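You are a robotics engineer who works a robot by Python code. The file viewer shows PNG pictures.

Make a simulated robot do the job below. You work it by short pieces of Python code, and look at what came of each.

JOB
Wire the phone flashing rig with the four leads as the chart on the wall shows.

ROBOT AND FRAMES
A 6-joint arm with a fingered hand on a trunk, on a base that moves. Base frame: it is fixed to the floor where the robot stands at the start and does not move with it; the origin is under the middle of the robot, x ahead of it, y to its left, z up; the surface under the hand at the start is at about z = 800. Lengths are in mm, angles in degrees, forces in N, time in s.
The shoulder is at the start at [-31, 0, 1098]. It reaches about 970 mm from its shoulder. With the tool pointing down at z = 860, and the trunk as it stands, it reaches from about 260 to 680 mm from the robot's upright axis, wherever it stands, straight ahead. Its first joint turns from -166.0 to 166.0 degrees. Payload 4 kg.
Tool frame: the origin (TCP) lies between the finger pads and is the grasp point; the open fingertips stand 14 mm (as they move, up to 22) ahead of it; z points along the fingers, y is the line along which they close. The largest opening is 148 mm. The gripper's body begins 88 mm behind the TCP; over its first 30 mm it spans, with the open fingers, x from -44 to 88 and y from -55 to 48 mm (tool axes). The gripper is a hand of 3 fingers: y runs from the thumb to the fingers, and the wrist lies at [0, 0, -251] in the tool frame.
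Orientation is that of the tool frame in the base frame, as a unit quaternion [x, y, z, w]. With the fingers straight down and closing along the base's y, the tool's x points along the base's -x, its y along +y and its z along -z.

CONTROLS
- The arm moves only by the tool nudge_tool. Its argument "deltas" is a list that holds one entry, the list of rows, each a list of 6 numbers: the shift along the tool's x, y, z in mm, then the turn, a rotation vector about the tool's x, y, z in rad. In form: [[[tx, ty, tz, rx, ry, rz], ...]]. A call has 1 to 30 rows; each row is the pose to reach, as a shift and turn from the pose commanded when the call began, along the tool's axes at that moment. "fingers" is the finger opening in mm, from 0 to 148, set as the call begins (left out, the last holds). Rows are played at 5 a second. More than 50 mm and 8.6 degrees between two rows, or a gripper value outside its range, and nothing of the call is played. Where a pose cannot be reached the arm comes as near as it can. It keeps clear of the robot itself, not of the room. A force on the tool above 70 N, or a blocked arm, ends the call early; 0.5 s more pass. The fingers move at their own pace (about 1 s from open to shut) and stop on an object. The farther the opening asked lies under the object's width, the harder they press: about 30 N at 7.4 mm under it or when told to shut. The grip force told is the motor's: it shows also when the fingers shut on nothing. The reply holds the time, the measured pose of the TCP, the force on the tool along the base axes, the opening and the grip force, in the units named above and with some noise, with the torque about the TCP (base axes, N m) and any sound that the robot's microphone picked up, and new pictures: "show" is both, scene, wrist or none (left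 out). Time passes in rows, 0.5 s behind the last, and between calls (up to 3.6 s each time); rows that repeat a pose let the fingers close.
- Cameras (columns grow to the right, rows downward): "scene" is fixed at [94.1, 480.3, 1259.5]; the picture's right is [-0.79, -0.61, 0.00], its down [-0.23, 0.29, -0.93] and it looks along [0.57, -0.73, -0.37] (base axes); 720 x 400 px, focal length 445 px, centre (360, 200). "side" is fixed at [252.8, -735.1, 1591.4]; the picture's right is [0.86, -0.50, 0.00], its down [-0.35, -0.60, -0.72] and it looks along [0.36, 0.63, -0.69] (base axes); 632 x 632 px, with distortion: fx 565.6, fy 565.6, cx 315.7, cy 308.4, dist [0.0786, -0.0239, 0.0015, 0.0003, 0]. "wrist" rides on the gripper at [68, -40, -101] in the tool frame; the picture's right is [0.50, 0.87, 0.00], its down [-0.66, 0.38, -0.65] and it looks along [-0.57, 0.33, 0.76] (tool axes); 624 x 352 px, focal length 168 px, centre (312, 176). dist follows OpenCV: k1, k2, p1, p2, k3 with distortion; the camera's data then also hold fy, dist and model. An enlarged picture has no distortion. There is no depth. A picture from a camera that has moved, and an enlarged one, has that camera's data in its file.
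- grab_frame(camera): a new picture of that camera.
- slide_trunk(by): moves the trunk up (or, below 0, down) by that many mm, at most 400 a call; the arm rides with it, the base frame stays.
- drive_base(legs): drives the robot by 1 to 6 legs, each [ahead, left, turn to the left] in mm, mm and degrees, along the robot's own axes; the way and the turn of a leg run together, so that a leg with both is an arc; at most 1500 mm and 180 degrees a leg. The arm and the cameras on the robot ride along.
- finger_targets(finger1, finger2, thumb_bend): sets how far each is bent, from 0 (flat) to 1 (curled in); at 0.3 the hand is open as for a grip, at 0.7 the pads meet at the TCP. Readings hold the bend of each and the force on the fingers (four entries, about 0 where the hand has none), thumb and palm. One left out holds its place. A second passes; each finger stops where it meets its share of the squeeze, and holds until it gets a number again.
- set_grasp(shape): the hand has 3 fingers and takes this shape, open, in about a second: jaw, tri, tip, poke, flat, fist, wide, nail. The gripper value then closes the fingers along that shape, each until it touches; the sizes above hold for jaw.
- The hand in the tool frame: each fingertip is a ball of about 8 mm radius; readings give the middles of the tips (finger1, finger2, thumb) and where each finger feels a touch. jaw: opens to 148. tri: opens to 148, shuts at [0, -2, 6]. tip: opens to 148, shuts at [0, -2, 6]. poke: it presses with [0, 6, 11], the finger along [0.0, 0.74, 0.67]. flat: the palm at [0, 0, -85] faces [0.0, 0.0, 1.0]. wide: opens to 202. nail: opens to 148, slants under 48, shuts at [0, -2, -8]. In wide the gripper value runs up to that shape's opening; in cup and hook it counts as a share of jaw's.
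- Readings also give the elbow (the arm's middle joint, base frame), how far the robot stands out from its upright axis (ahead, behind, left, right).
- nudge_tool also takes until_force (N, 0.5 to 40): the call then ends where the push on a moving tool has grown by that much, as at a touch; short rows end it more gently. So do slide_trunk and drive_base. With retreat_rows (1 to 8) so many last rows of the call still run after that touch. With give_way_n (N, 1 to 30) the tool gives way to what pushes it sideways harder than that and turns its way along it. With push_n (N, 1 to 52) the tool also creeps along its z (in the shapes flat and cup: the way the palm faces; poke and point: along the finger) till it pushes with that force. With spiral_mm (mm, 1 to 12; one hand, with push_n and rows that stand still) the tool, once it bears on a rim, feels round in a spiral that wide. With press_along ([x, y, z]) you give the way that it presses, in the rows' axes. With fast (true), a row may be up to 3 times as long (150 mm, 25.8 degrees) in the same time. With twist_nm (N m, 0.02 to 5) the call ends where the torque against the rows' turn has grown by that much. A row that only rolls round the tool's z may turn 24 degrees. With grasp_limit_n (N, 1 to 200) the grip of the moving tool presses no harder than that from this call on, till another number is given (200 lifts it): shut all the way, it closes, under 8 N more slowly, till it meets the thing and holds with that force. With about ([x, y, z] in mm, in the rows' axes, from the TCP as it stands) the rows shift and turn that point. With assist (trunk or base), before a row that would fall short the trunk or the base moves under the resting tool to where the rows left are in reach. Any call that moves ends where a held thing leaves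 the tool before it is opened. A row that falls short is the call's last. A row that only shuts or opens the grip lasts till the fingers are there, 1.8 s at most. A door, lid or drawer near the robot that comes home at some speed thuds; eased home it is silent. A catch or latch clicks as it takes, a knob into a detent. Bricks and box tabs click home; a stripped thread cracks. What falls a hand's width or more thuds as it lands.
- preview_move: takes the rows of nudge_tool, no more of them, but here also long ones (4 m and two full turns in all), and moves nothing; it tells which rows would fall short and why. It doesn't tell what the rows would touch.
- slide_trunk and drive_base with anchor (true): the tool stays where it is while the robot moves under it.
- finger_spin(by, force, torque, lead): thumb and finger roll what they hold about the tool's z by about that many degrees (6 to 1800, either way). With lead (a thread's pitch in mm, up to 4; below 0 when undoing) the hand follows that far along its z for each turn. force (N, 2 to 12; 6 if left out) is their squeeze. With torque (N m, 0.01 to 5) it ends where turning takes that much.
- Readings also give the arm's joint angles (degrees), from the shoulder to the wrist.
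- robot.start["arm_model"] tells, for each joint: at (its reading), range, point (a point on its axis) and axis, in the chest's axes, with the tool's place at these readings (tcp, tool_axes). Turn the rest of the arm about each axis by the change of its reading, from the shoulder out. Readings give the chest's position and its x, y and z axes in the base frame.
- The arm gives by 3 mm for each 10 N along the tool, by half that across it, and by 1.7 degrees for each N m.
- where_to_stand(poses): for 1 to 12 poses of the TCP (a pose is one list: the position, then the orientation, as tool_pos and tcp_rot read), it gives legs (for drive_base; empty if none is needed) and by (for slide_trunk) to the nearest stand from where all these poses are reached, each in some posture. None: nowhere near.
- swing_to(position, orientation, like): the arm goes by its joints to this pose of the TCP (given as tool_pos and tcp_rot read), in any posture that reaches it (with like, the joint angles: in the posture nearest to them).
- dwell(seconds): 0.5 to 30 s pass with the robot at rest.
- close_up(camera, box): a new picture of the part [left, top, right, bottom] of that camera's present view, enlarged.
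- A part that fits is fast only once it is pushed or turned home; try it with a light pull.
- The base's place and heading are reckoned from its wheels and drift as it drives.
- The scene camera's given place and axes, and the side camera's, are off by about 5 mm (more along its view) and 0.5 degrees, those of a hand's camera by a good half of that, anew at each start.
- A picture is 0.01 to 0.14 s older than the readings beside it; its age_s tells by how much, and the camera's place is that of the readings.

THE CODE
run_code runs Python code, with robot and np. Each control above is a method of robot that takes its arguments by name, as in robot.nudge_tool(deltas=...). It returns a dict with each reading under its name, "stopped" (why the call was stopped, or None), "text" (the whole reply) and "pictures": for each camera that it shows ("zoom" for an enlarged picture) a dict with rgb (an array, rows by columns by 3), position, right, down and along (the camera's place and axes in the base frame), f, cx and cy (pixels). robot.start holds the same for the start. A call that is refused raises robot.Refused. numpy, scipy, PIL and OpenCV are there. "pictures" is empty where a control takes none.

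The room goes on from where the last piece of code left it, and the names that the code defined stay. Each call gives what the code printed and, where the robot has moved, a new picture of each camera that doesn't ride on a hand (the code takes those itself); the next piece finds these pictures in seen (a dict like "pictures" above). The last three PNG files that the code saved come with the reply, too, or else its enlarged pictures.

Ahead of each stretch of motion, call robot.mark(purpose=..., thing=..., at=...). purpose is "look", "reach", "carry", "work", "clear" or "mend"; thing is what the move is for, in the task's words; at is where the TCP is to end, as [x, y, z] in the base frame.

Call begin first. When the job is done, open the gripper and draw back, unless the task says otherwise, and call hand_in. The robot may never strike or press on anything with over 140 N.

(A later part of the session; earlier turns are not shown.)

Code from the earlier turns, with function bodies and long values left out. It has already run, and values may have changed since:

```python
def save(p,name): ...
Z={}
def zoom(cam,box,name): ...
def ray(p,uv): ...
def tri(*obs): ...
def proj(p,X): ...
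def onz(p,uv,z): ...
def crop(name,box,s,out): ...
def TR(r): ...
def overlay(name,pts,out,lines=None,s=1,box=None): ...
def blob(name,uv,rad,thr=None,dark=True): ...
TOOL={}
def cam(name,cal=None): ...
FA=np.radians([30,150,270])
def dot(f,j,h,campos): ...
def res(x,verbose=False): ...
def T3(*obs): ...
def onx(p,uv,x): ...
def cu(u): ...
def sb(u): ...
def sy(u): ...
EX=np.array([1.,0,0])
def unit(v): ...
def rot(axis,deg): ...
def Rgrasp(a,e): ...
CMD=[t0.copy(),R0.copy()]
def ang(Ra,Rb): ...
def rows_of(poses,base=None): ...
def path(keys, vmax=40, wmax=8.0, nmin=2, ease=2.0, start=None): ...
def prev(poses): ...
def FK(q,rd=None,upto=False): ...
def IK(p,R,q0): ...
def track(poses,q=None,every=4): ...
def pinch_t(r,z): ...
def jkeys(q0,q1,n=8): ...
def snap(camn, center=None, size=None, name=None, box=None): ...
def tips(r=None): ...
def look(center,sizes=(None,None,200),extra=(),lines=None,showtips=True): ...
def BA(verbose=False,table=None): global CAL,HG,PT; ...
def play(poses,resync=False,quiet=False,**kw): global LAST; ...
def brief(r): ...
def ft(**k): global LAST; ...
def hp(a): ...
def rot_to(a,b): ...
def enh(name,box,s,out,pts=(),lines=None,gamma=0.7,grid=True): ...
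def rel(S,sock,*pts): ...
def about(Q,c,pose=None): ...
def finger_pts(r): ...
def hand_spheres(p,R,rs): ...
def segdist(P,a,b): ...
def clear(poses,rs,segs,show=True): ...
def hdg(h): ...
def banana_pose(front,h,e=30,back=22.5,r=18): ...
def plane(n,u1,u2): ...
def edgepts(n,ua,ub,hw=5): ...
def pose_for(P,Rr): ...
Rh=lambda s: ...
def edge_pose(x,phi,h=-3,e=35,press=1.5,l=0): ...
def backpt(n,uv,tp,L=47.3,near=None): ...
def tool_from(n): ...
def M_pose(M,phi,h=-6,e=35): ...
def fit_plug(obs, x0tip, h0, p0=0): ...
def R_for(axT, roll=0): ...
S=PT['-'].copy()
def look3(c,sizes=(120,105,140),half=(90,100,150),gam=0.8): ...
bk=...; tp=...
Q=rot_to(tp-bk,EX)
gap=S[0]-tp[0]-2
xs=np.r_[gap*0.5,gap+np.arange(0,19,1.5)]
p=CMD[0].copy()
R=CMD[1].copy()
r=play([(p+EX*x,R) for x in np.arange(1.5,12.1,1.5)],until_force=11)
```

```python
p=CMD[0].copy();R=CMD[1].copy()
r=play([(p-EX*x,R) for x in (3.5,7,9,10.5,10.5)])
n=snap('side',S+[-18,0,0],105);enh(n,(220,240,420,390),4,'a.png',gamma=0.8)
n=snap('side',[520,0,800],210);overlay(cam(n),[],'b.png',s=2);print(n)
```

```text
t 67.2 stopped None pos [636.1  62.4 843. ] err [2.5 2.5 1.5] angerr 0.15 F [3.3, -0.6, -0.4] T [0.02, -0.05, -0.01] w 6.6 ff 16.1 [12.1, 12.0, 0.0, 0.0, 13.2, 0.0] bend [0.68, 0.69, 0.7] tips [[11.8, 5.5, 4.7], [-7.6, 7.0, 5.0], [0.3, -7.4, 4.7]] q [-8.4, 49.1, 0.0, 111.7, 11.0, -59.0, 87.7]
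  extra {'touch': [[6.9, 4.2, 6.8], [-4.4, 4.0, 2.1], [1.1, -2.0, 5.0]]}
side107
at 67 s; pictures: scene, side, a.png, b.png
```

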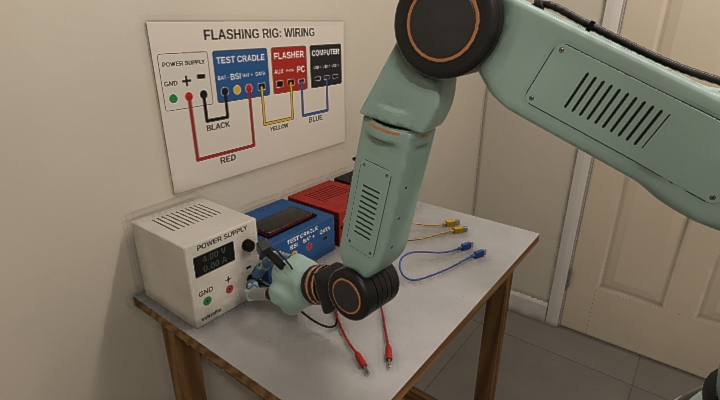

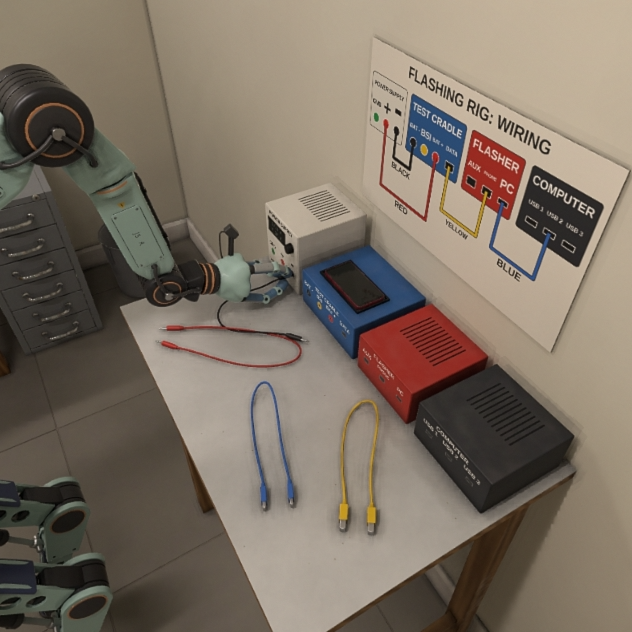

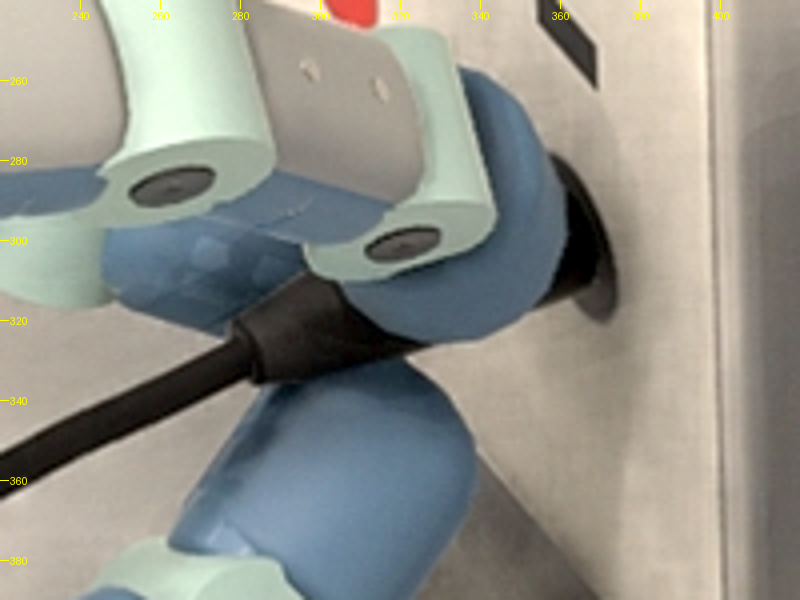

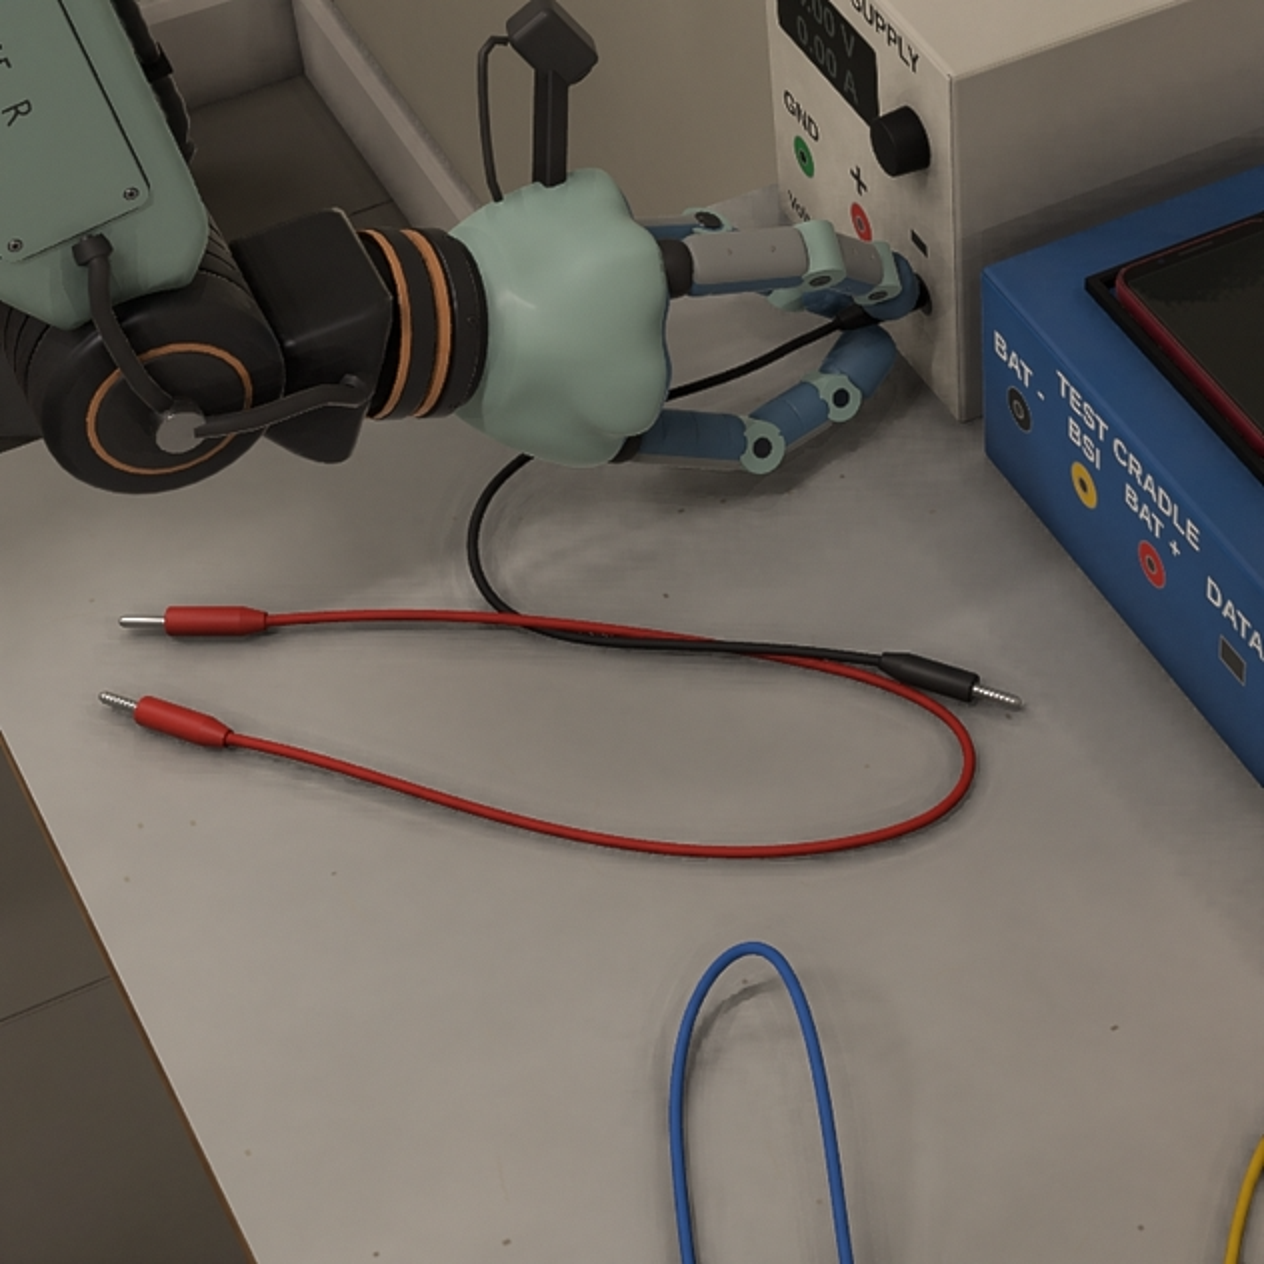

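```python
c=np.array([585,-95,805.])
ns=[snap('side',c,105),snap('scene',c,120),snap('side',[670,-110,884],130)];print(ns)
enh(ns[0],(170,200,470,420),4,'a.png',gamma=1);overlay(cam(ns[1]),[c],'b.png',s=1);enh(ns[2],(0,0,632,632),2,'c.png',gamma=0.8)
```

```text
['side108', 'scene109', 'side110']
at 67 s; pictures: a.png, b.png, c.png
```

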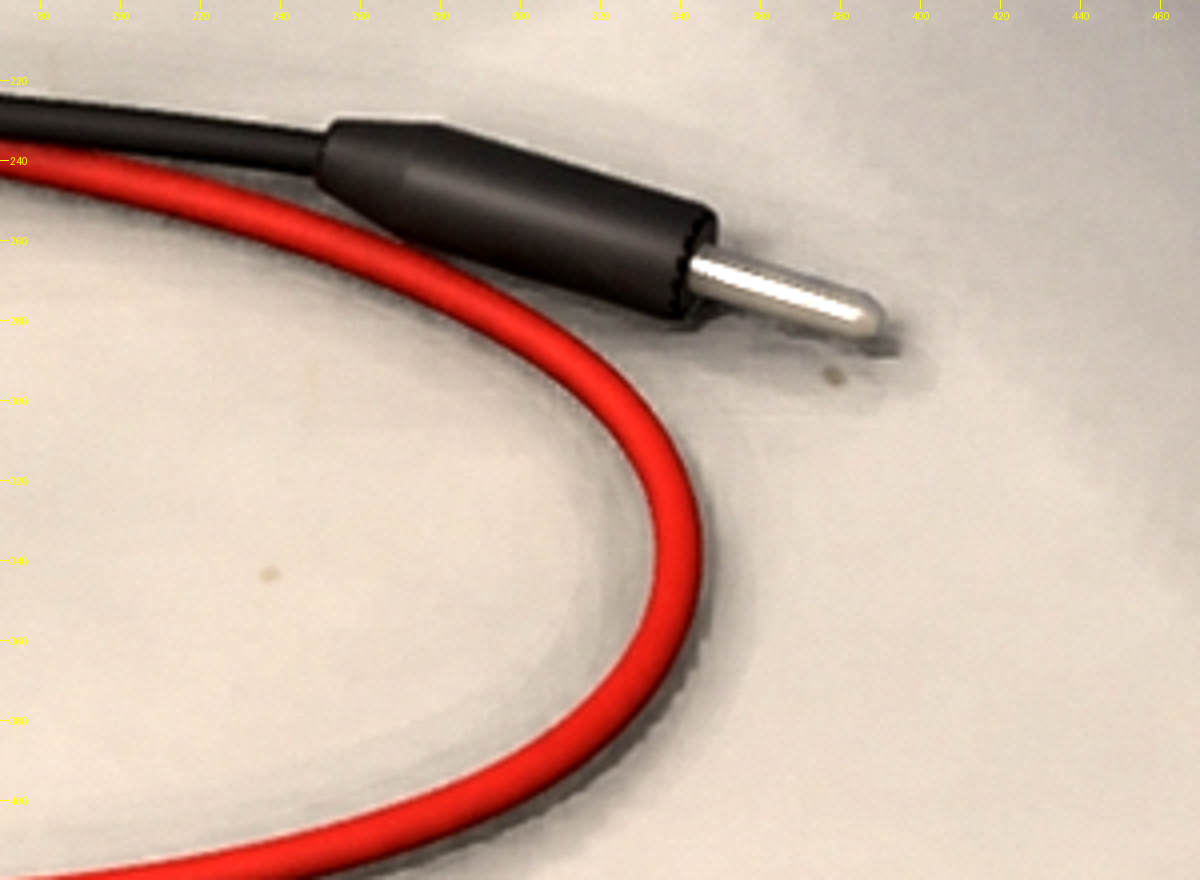

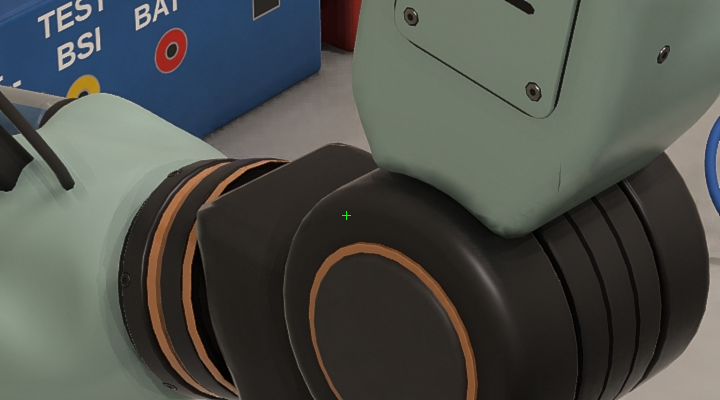

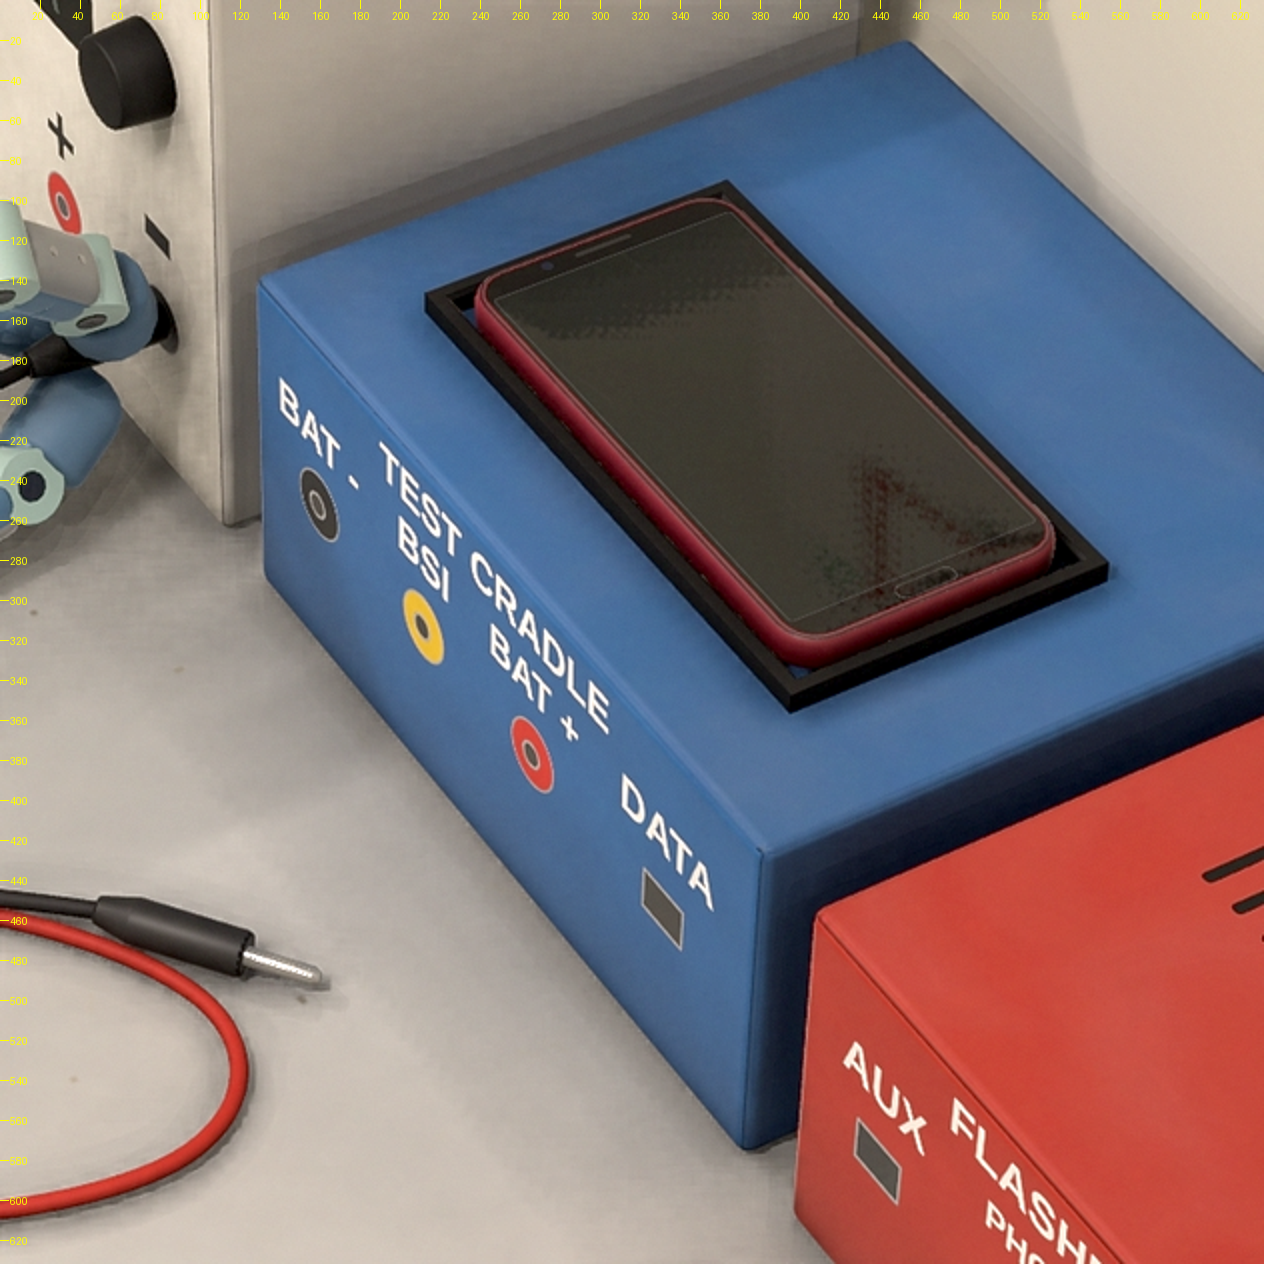

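```python
from PIL import Image
for c,o in (('scene','a.png'),('side','b.png'),('wrist','c.png')):
    r=robot.grab_frame(camera=c);p=r['pictures'][c]
    im=Image.fromarray(p['rgb'].astype(np.uint8));im=im.resize((im.width*2,im.height*2),Image.BICUBIC);im.save(o)
```

```text
at 67 s; pictures: a.png, b.png, c.png
```

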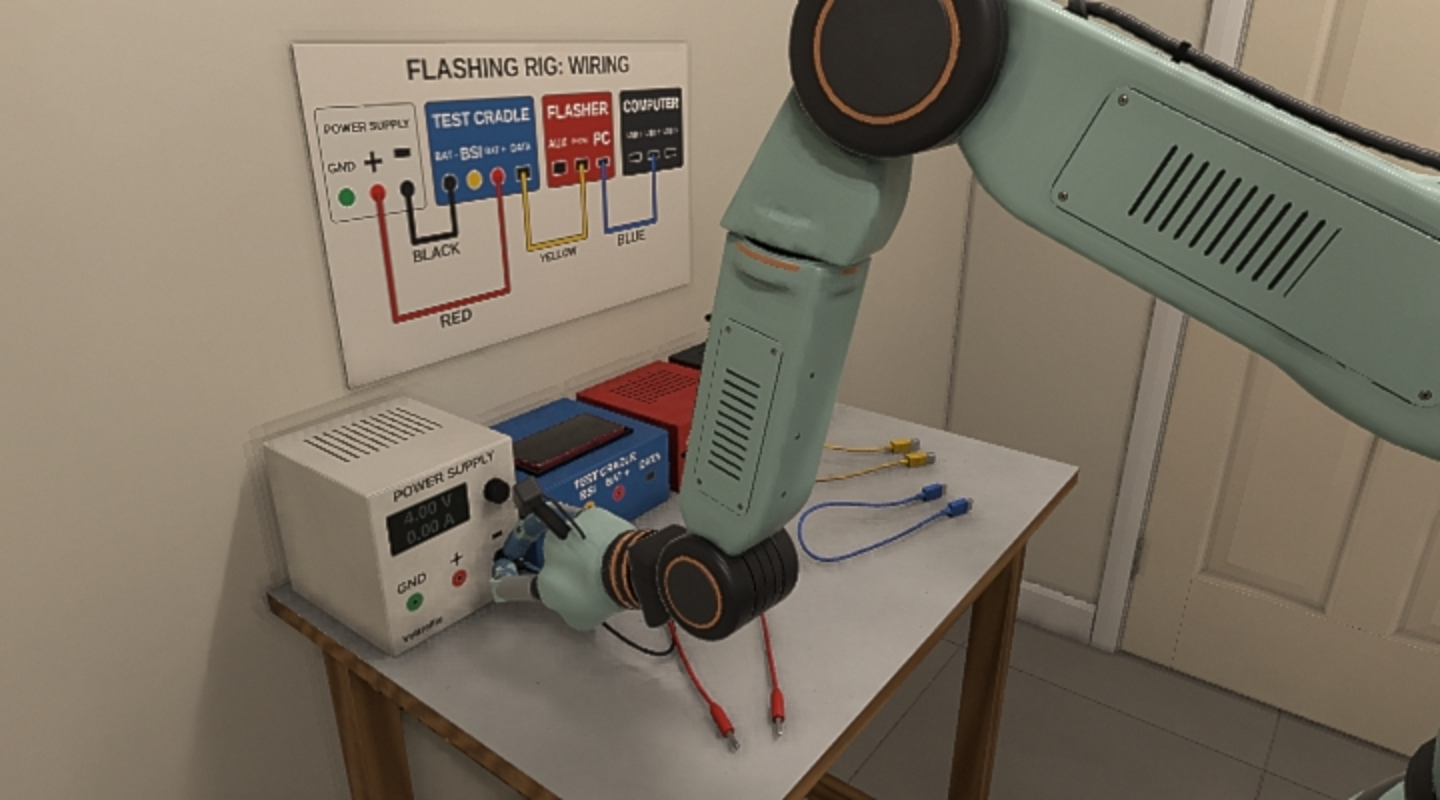

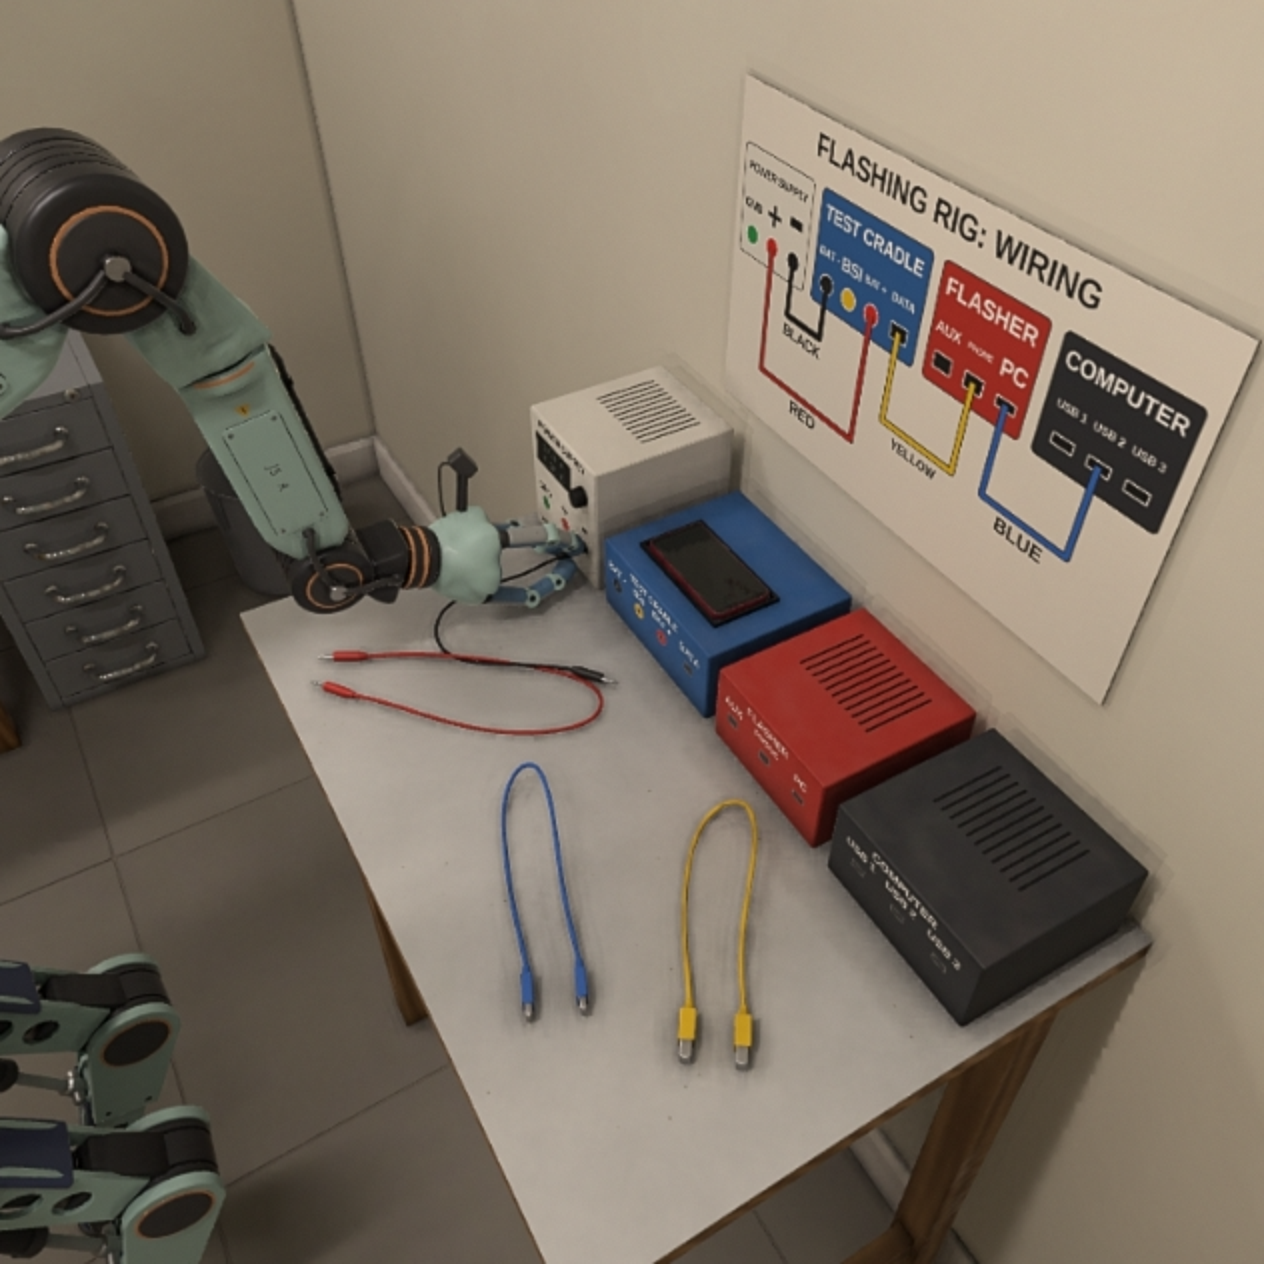

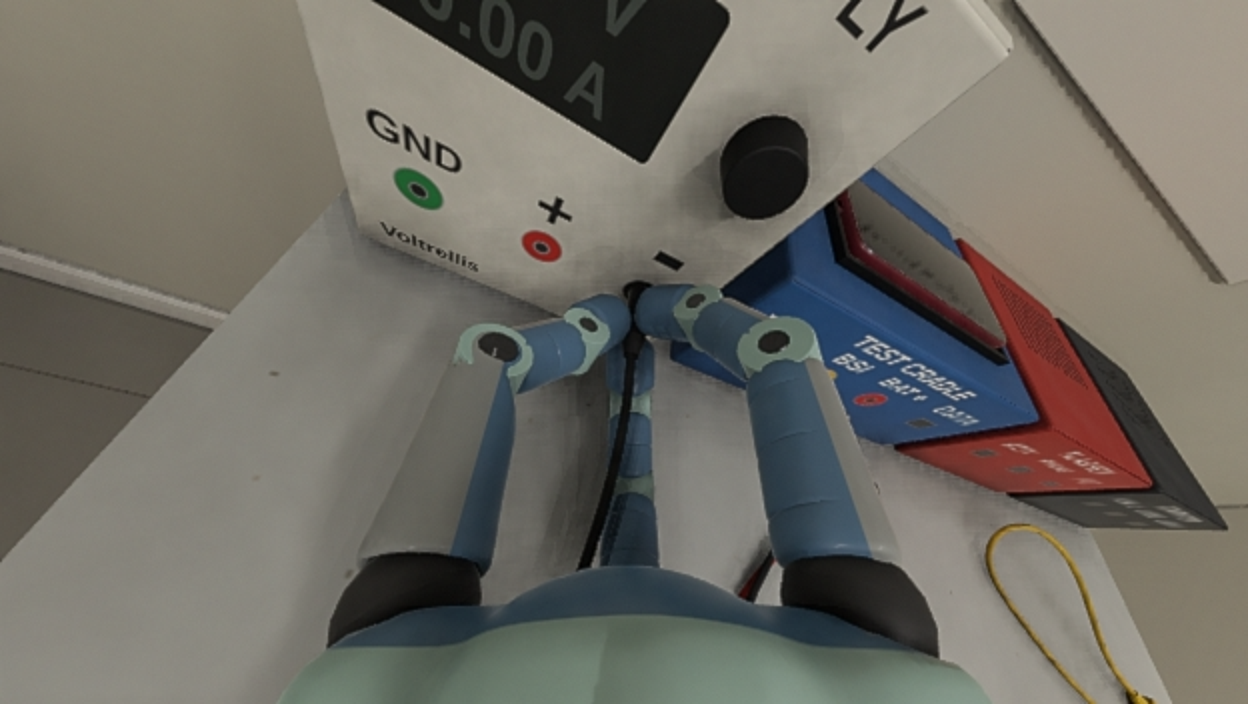

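```python
np.set_printoptions(precision=2,suppress=True,linewidth=200)
print(FA)
for r_ in (8,12,14,16,20,30): print(r_,np.array(finger_pts(r_)).round(1).tolist())
n1=snap('scene',[450,-390,808],120);n2=snap('side',[455,-400,808],170);n3=snap('side',[659,-340,843],160)
for n,o in ((n1,'a.png'),(n2,'b.png'),(n3,'c.png')):
    H,W=Z[n]['rgb'].shape[:2];enh(n,(0,0,W,H),2,o,gamma=0.8)
print(n1,n2,n3)
```

```text
[0.52 2.62 4.71]
8 [[40.0, -85.0], [45.0, -41.5], [27.0, -12.0], [10.0, 4.1]]
12 [[40.0, -85.0], [46.7, -41.8], [30.2, -11.8], [14.0, 4.0]]
14 [[40.0, -85.0], [47.5, -42.0], [31.8, -11.7], [16.0, 4.0]]
16 [[40.0, -85.0], [48.4, -42.2], [33.4, -11.7], [18.0, 4.0]]
20 [[40.0, -85.0], [50.1, -42.5], [36.6, -11.5], [21.9, 4.0]]
30 [[40.0, -85.0], [52.9, -43.4], [43.5, -12.0], [31.7, 3.8]]
scene111 side112 side113
at 67 s; pictures: a.png, b.png, c.png
```

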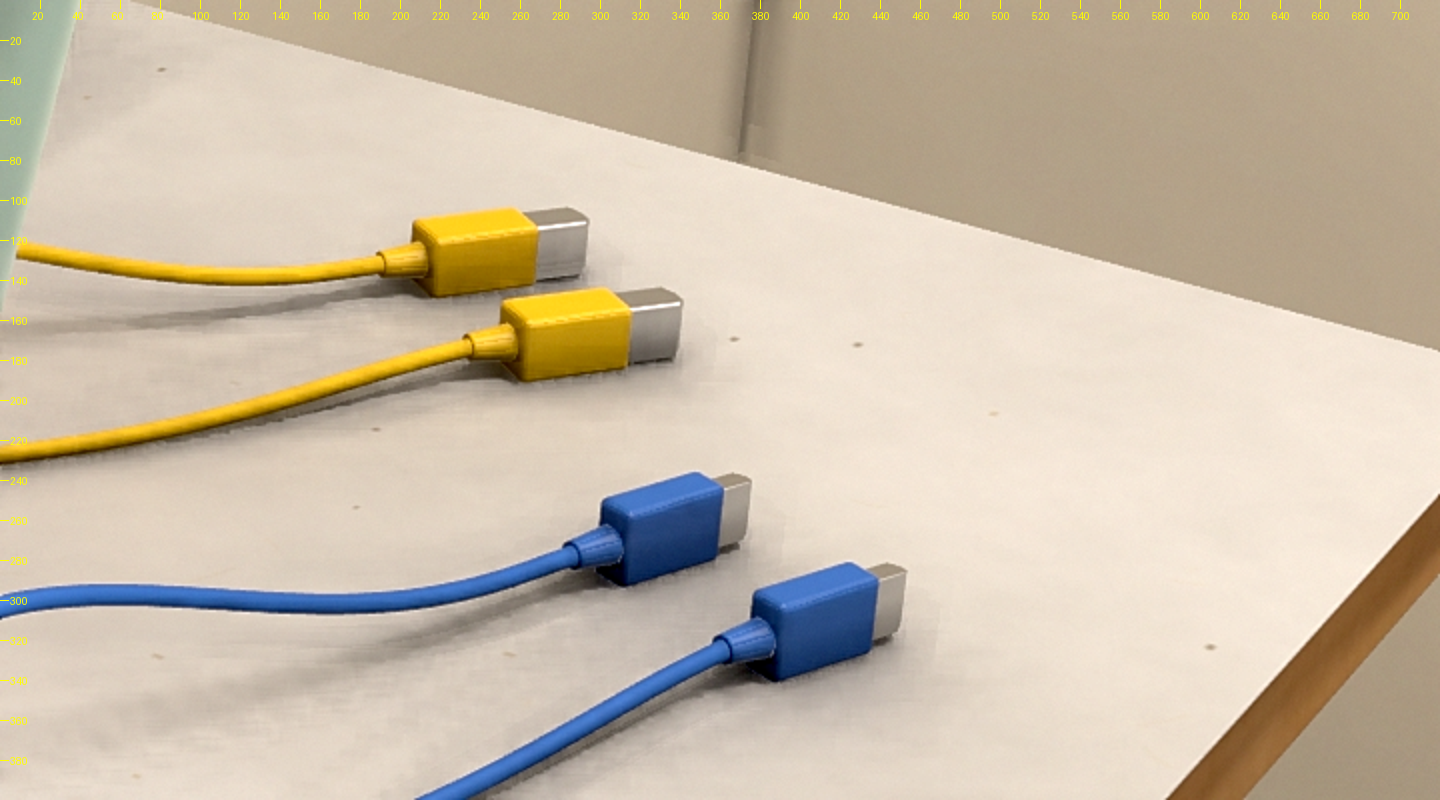

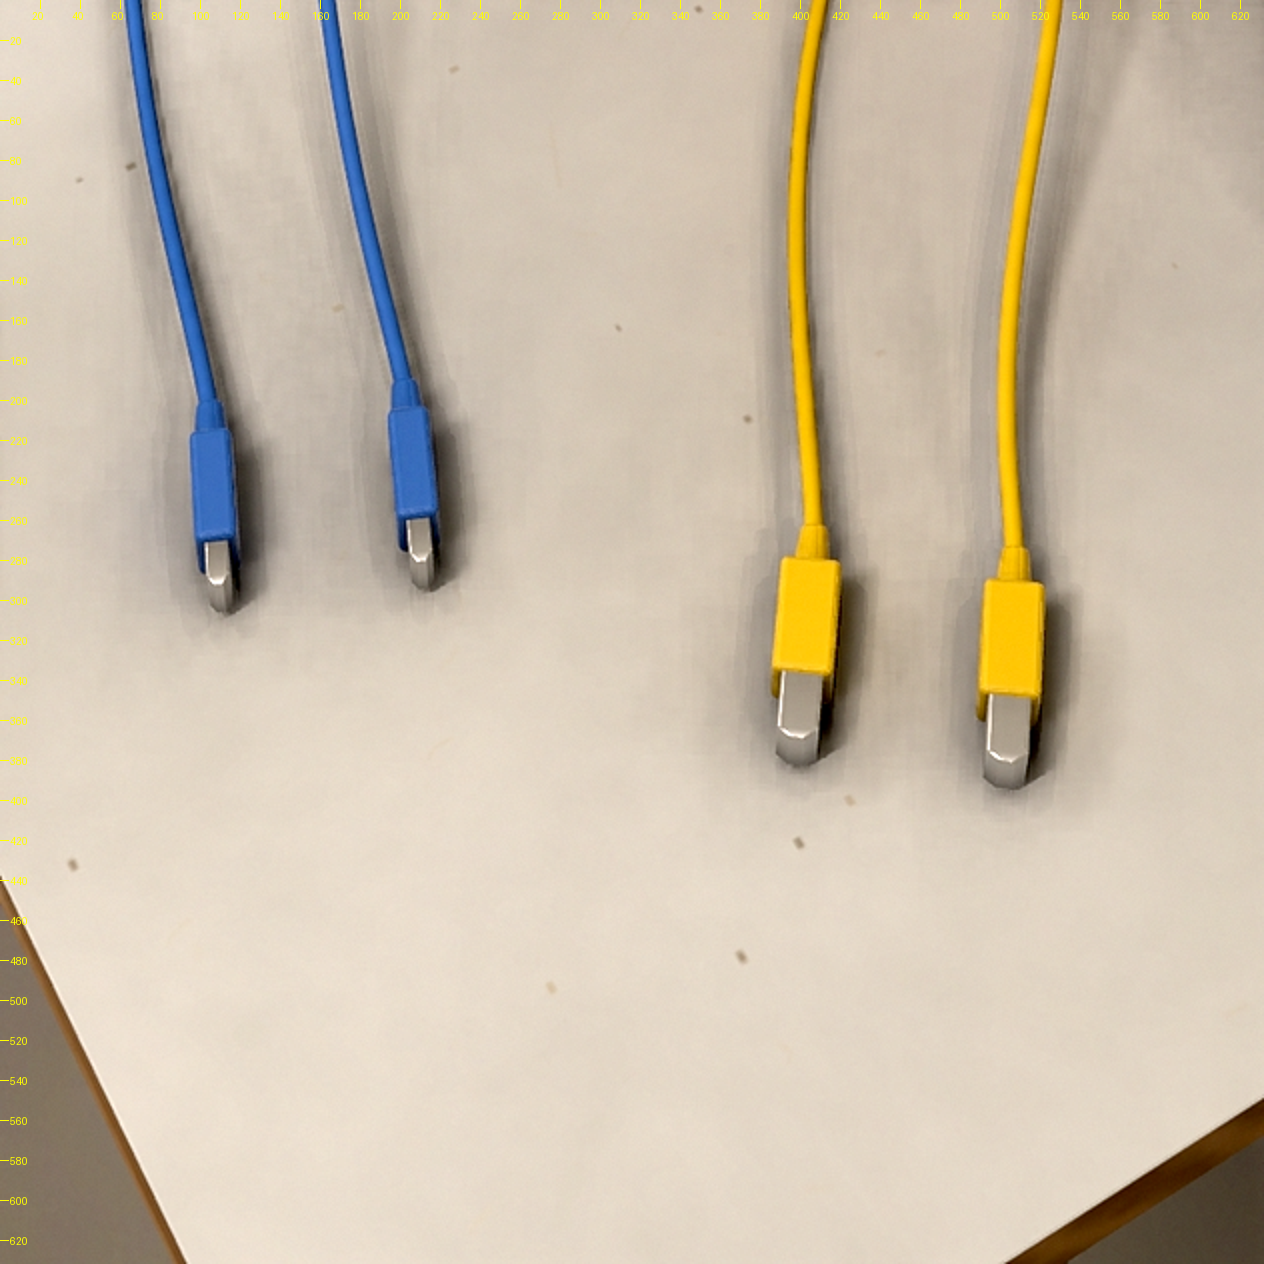

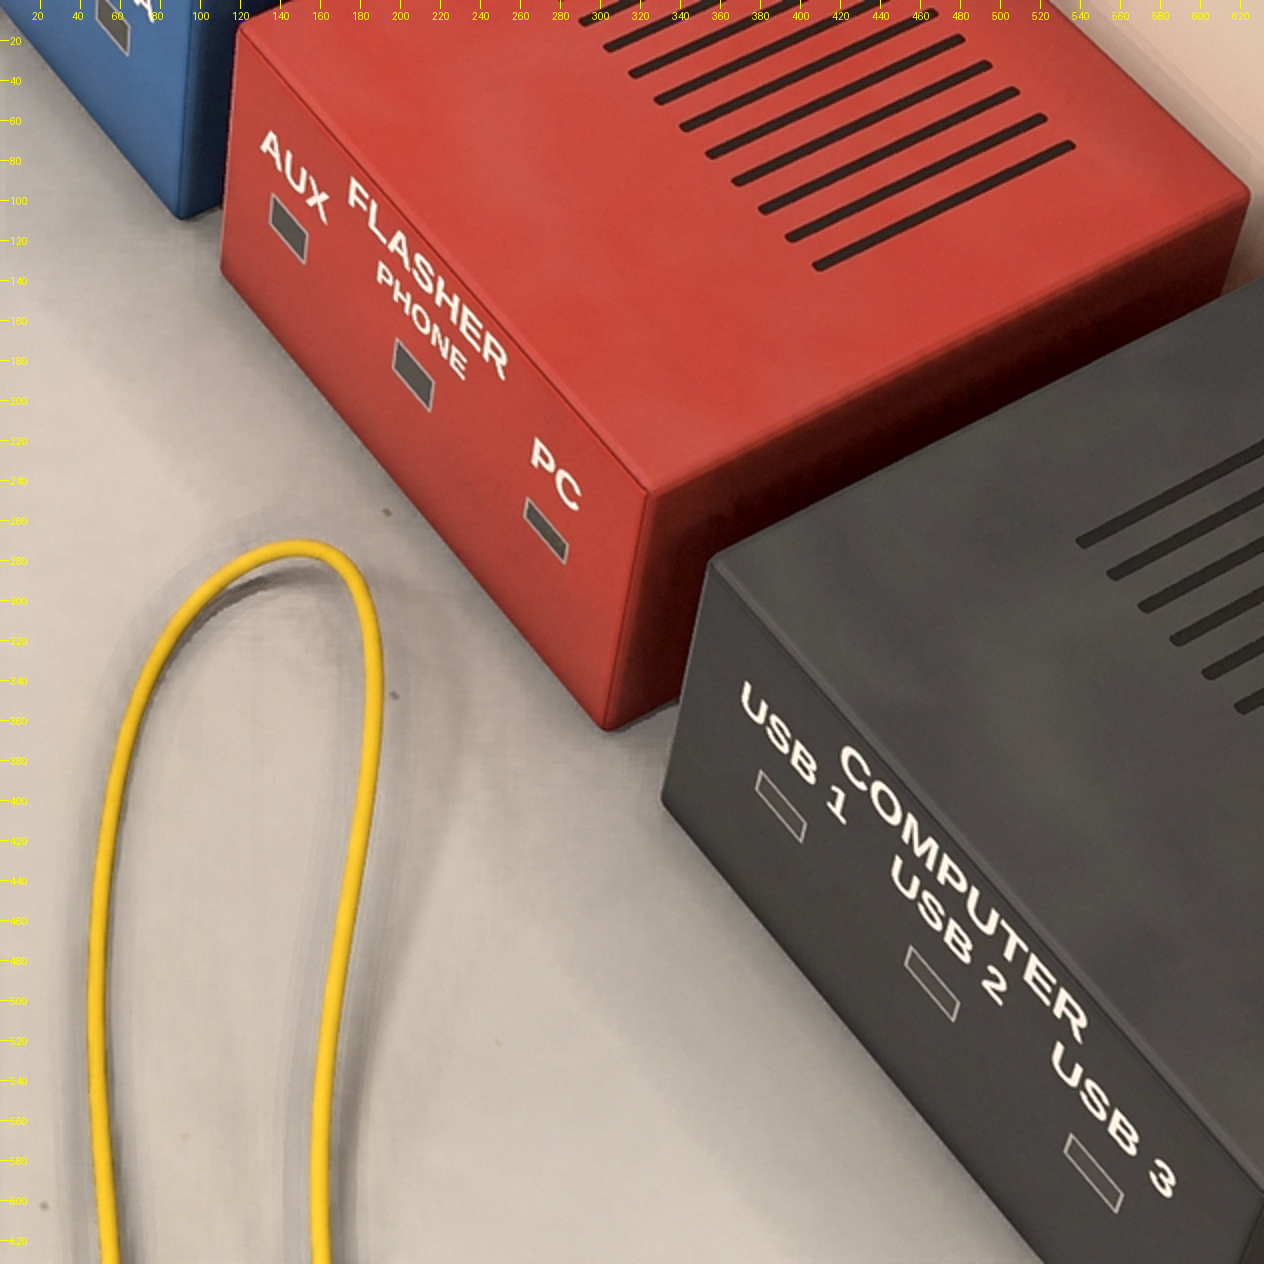

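```python
for n in Z:
    p=Z[n];t,R=TOOL.get(n,(np.zeros(3),np.eye(3)))
    print(n,p['rgb'].shape[:2],round(p['f']),t.round(0),hp(R[:,2]).round(0),end=' | ')
```

```text
s_usb (632, 632) 2397 [ 344.   34. 1103.] [  0. -90.] | s_ban (632, 632) 1798 [ 344.   34. 1103.] [  0. -90.] | w0 (352, 624) 168 [ 344.   34. 1103.] [  0. -90.] | s_blue (632, 632) 3427 [ 344.   34. 1103.] [  0. -90.] | s_yel (632, 632) 3435 [ 344.   34. 1103.] [  0. -90.] | c_usb (400, 720) 2659 [ 344.   34. 1103.] [  0. -90.] | c_sock1 (400, 720) 2659 [ 344.   34. 1103.] [  0. -90.] | c_sock2 (400, 720) 2659 [ 344.   34. 1103.] [  0. -90.] | c_sock3 (400, 720) 2659 [ 344.   34. 1103.] [  0. -90.] | s_sock1 (632, 632) 3438 [ 344.   34. 1103.] [  0. -90.] | s_sock2 (632, 632) 3417 [ 344.   34. 1103.] [  0. -90.] | s_sock3 (632, 632) 3406 [ 344.   34. 1103.] [  0. -90.] | c_red (400, 720) 2659 [ 344.   34. 1103.] [  0. -90.] | s_red (632, 632) 3414 [ 344.   34. 1103.] [  0. -90.] | s_blk (632, 632) 3406 [ 344.   34. 1103.] [  0. -90.] | c_hand (400, 720) 844 [ 344.   34. 1103.] [  0. -90.] | s_hand (632, 632) 1349 [ 344.   34. 1103.] [  0. -90.] | w0_a (352, 624) 506 [ 344.   34. 1103.] [  0. -90.] | c_tips (400, 720) 1782 [ 344.   34. 1103.] [  0. -90.] | s_tips (632, 632) 2407 [ 344.   34. 1103.] [  0. -90.] | w0_b (352, 624) 1005 [ 344.   34. 1103.] [  0. -90.] | w0_c (352, 624) 956 [ 344.   34. 1103.] [  0. -90.] | w0_d (352, 624) 872 [ 344.   34. 1103.] [  0. -90.] | w0_f2 (352, 624) 582 [ 344.   34. 1103.] [  0. -90.] | w0_f1 (352, 624) 582 [ 344.   34. 1103.] [  0. -90.] | side0 (632, 632) 566 [0. 0. 0.] [ 0. 90.] | scene0 (400, 720) 445 [0. 0. 0.] [ 0. 90.] | scene1 (400, 720) 2138 [601. -80. 834.] [-15. -35.] | side2 (632, 632) 2752 [601. -80. 834.] [-15. -35.] | wrist3 (352, 624) 404 [601. -80.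 834.] [-15. -35.] | wrist4 (352, 624) 809 [601. -80. 834.] [-15. -35.] | side5 (632, 632) 3406 [601. -80. 834.] [-15. -35.] | scene6 (400, 720) 2672 [604. -82. 821.] [-15. -35.] | side7 (632, 632) 3406 [604. -82. 821.] [-15. -35.] | wrist8 (352, 624) 698 [604. -82. 821.] [-15. -35.] | scene9 (400, 720) 2672 [604. -84. 818.] [-15. -35.] | side10 (632, 632) 3406 [604. -84. 818.] [-15. -35.] | wrist11 (352, 624) 698 [604. -84. 818.] [-15. -35.] | scene12 (400, 720) 2659 [602. -83. 826.] [-15. -35.] | side13 (632, 632) 3406 [602. -83. 826.] [-15. -35.] | wrist14 (352, 624) 698 [602. -83. 826.] [-15. -35.] | side15 (632, 632) 3406 [602. -83. 826.] [-15. -35.] | scene16 (400, 720) 2659 [608. -85. 820.] [-14. -35.] | side17 (632, 632) 3409 [608. -85. 820.] [-14. -35.] | wrist18 (352, 624) 698 [608. -85. 820.] [-14. -35.] | scene19 (400, 720) 2659 [607. -84. 818.] [-13. -35.] | side20 (632, 632) 3409 [607. -84. 818.] [-13. -35.] | wrist21 (352, 624) 698 [607. -84. 818.] [-13. -35.] | scene22 (400, 720) 2659 [608. -82. 815.] [-13. -35.] | side23 (632, 632) 3409 [608. -82. 815.] [-13. -35.] | wrist24 (352, 624) 701 [608. -82. 815.] [-13. -35.] | scene25 (400, 720) 2659 [608. -84. 816.] [-12. -35.] | side26 (632, 632) 3409 [608. -84. 816.] [-12. -35.] | wrist27 (352, 624) 701 [608. -84. 816.] [-12. -35.] | scene28 (400, 720) 2659 [606. -82. 830.] [-12. -35.] | side29 (632, 632) 3409 [606. -82. 830.] [-12. -35.] | wrist30 (352, 624) 698 [606. -82. 830.] [-12. -35.] | scene31 (400, 720) 2659 [622.  60. 852.] [ 11. -37.] | side32 (632, 632) 3409 [622.  60. 852.] [ 11. -37.] | wrist33 (352, 624) 701 [622.  60. 852.] [ 11. -37.] | wrist34 (352, 624) 1011 [622.  60. 852.] [ 11. -37.] | scene35 (400, 720) 2659 [638.  59. 853.] [ 13. -40.] | side36 (632, 632) 3409 [638.  59. 853.] [ 13. -40.]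 | wrist37 (352, 624) 802 [638.  59. 853.] [ 13. -40.] | scene38 (400, 720) 2659 [624.  65. 844.] [  2. -20.] | side39 (632, 632) 3406 [624.  65. 844.] [  2. -20.] | wrist40 (352, 624) 701 [624.  65. 844.] [  2. -20.] | scene41 (400, 720) 2659 [624.  65. 844.] [  2. -20.] | side42 (632, 632) 3406 [624.  65. 844.] [  2. -20.] | wrist43 (352, 624) 802 [624.  65. 844.] [  2. -20.] | scene44 (400, 720) 2659 [624.  56. 826.] [ 26. -30.] | side45 (632, 632) 3406 [624.  56. 826.] [ 26. -30.] | wrist46 (352, 624) 701 [624.  56. 826.] [ 26. -30.] | scene47 (400, 720) 2659 [623.  57. 817.] [ 26. -30.] | side48 (632, 632) 3406 [623.  57. 817.] [ 26. -30.] | wrist49 (352, 624) 701 [623.  57. 817.] [ 26. -30.] | scene50 (400, 720) 2002 [623.  57. 817.] [ 26. -30.] | side51 (632, 632) 2754 [623.  57. 817.] [ 26. -30.] | wrist52 (352, 624) 168 [623.  57. 817.] [ 26. -30.] | scene53 (400, 720) 2659 [626.  58. 817.] [ 26. -35.] | side54 (632, 632) 3406 [626.  58. 817.] [ 26. -35.] | wrist55 (352, 624) 698 [626.  58. 817.] [ 26. -35.] | scene56 (400, 720) 2659 [626.  58. 815.] [ 26. -35.] | side57 (632, 632) 3406 [626.  58. 815.] [ 26. -35.] | wrist58 (352, 624) 698 [626.  58. 815.] [ 26. -35.] | scene59 (400, 720) 2659 [586. 181. 821.] [  0. -35.] | side60 (632, 632) 3409 [586. 181. 821.] [  0. -35.] | wrist61 (352, 624) 701 [586. 181. 821.] [  0. -35.] | side62 (632, 632) 1381 [586. 181. 821.] [  0. -35.] | scene63 (400, 720) 2659 [589. 172. 822.] [ 31. -35.] | side64 (632, 632) 3409 [589. 172. 822.] [ 31. -35.] | wrist65 (352, 624) 698 [589. 172. 822.] [ 31. -35.] | scene66 (400, 720) 2659 [590. 194. 808.] [-25. -24.] | side67 (632, 632) 3409 [590. 194. 808.] [-25. -24.] | wrist68 (352, 624) 698 [590. 194. 808.] [-25. -24.] | wrist69 (352, 624) 809 [590. 194. 808.] [-25. -24.] | side70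 (632, 632) 3409 [590. 194. 808.] [-25. -24.] | scene71 (400, 720) 2659 [591. 197. 804.] [-30. -20.] | side72 (632, 632) 3409 [591. 197. 804.] [-30. -20.] | wrist73 (352, 624) 809 [591. 197. 804.] [-30. -20.] | scene74 (400, 720) 2659 [592. 197. 804.] [-29. -19.] | side75 (632, 632) 3409 [592. 197. 804.] [-29. -19.] | wrist76 (352, 624) 809 [592. 197. 804.] [-29. -19.] | scene77 (400, 720) 2659 [594. 198. 805.] [-29. -19.] | side78 (632, 632) 3409 [594. 198. 805.] [-29. -19.] | wrist79 (352, 624) 809 [594. 198. 805.] [-29. -19.] | scene80 (400, 720) 2672 [592. 196. 803.] [-29. -19.] | side81 (632, 632) 3409 [592. 196. 803.] [-29. -19.] | wrist82 (352, 624) 809 [592. 196. 803.] [-29. -19.] | scene83 (400, 720) 2672 [598. 191. 805.] [-24. -24.] | side84 (632, 632) 3409 [598. 191. 805.] [-24. -24.] | wrist85 (352, 624) 802 [598. 191. 805.] [-24. -24.] | scene86 (400, 720) 2659 [599. 198. 809.] [-24. -24.] | side87 (632, 632) 3409 [599. 198. 809.] [-24. -24.] | wrist88 (352, 624) 802 [599. 198. 809.] [-24. -24.] | wrist89 (352, 624) 802 [599. 198. 809.] [-24. -24.] | scene90 (400, 720) 2659 [605.  56. 841.] [ -3. -31.] | side91 (632, 632) 3406 [605.  56. 841.] [ -3. -31.] | wrist92 (352, 624) 809 [605.  56. 841.] [ -3. -31.] | wrist93 (352, 624) 698 [605.  56. 841.] [ -3. -31.] | scene94 (400, 720) 2672 [617.  61. 844.] [ -3. -26.] | side95 (632, 632) 3406 [617.  61. 844.] [ -3. -26.] | wrist96 (352, 624) 751 [617.  61. 844.] [ -3. -26.] | scene97 (400, 720) 2659 [626.  61. 843.] [ -1. -21.] | side98 (632, 632) 3406 [626.  61. 843.] [ -1. -21.] | wrist99 (352, 624) 751 [626.  61. 843.] [ -1. -21.] | scene100 (400, 720) 2659 [630.  62. 843.] [ -1. -21.] | side101 (632, 632) 3406 [630.  62. 843.] [ -1. -21.] | wrist102 (352, 624) 751 [630.  62. 843.] [ -1. -21.] | scene103 (400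, 720) 2659 [638.  62. 843.] [ -1. -21.] | side104 (632, 632) 3406 [638.  62. 843.] [ -1. -21.] | wrist105 (352, 624) 751 [638.  62. 843.] [ -1. -21.] | side106 (632, 632) 3406 [636.  62. 843.] [ -1. -21.] | side107 (632, 632) 1708 [636.  62. 843.] [ -1. -21.] | side108 (632, 632) 3406 [636.  62. 843.] [ -1. -21.] | scene109 (400, 720) 2659 [636.  62. 843.] [ -1. -21.] | side110 (632, 632) 2752 [636.  62. 843.] [ -1. -21.] | scene111 (400, 720) 2659 [636.  62. 843.] [ -1. -21.] | side112 (632, 632) 2116 [636.  62. 843.] [ -1. -21.] | side113 (632, 632) 2251 [636.  62. 843.] [ -1. -21.] |
at 67 s; pictures: none, as the robot has not moved
```

```python
def mont(names,out,boxes=None,s=2):
    ims=[]
    for i,n in enumerate(names):
        a=Z[n]['rgb'].astype(float)
        if boxes and boxes[i]: b=boxes[i];a=a[b[1]:b[3],b[0]:b[2]]
        lo,hi=np.percentile(a,[0.5,99.7]);a=np.clip((a-lo)/(hi-lo),0,1)**0.75*255
        im=Image.fromarray(a.astype(np.uint8));ims.append(im.resize((int(im.width*s),int(im.height*s)),Image.BICUBIC))
    W=max(i.width for i in ims);H=sum(i.height for i in ims);M=Image.new('RGB',(W,H));y=0
    for i in ims: M.paste(i,(0,y));y+=i.height
    M.save(out)
mont(['w0_b','w0_c'],'a.png');mont(['wrist4','wrist55'],'b.png');mont(['scene53','side5'],'c.png',boxes=[None,(0,116,632,516)])
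```

```text
at 67 s; pictures: a.png, b.png, c.png
```

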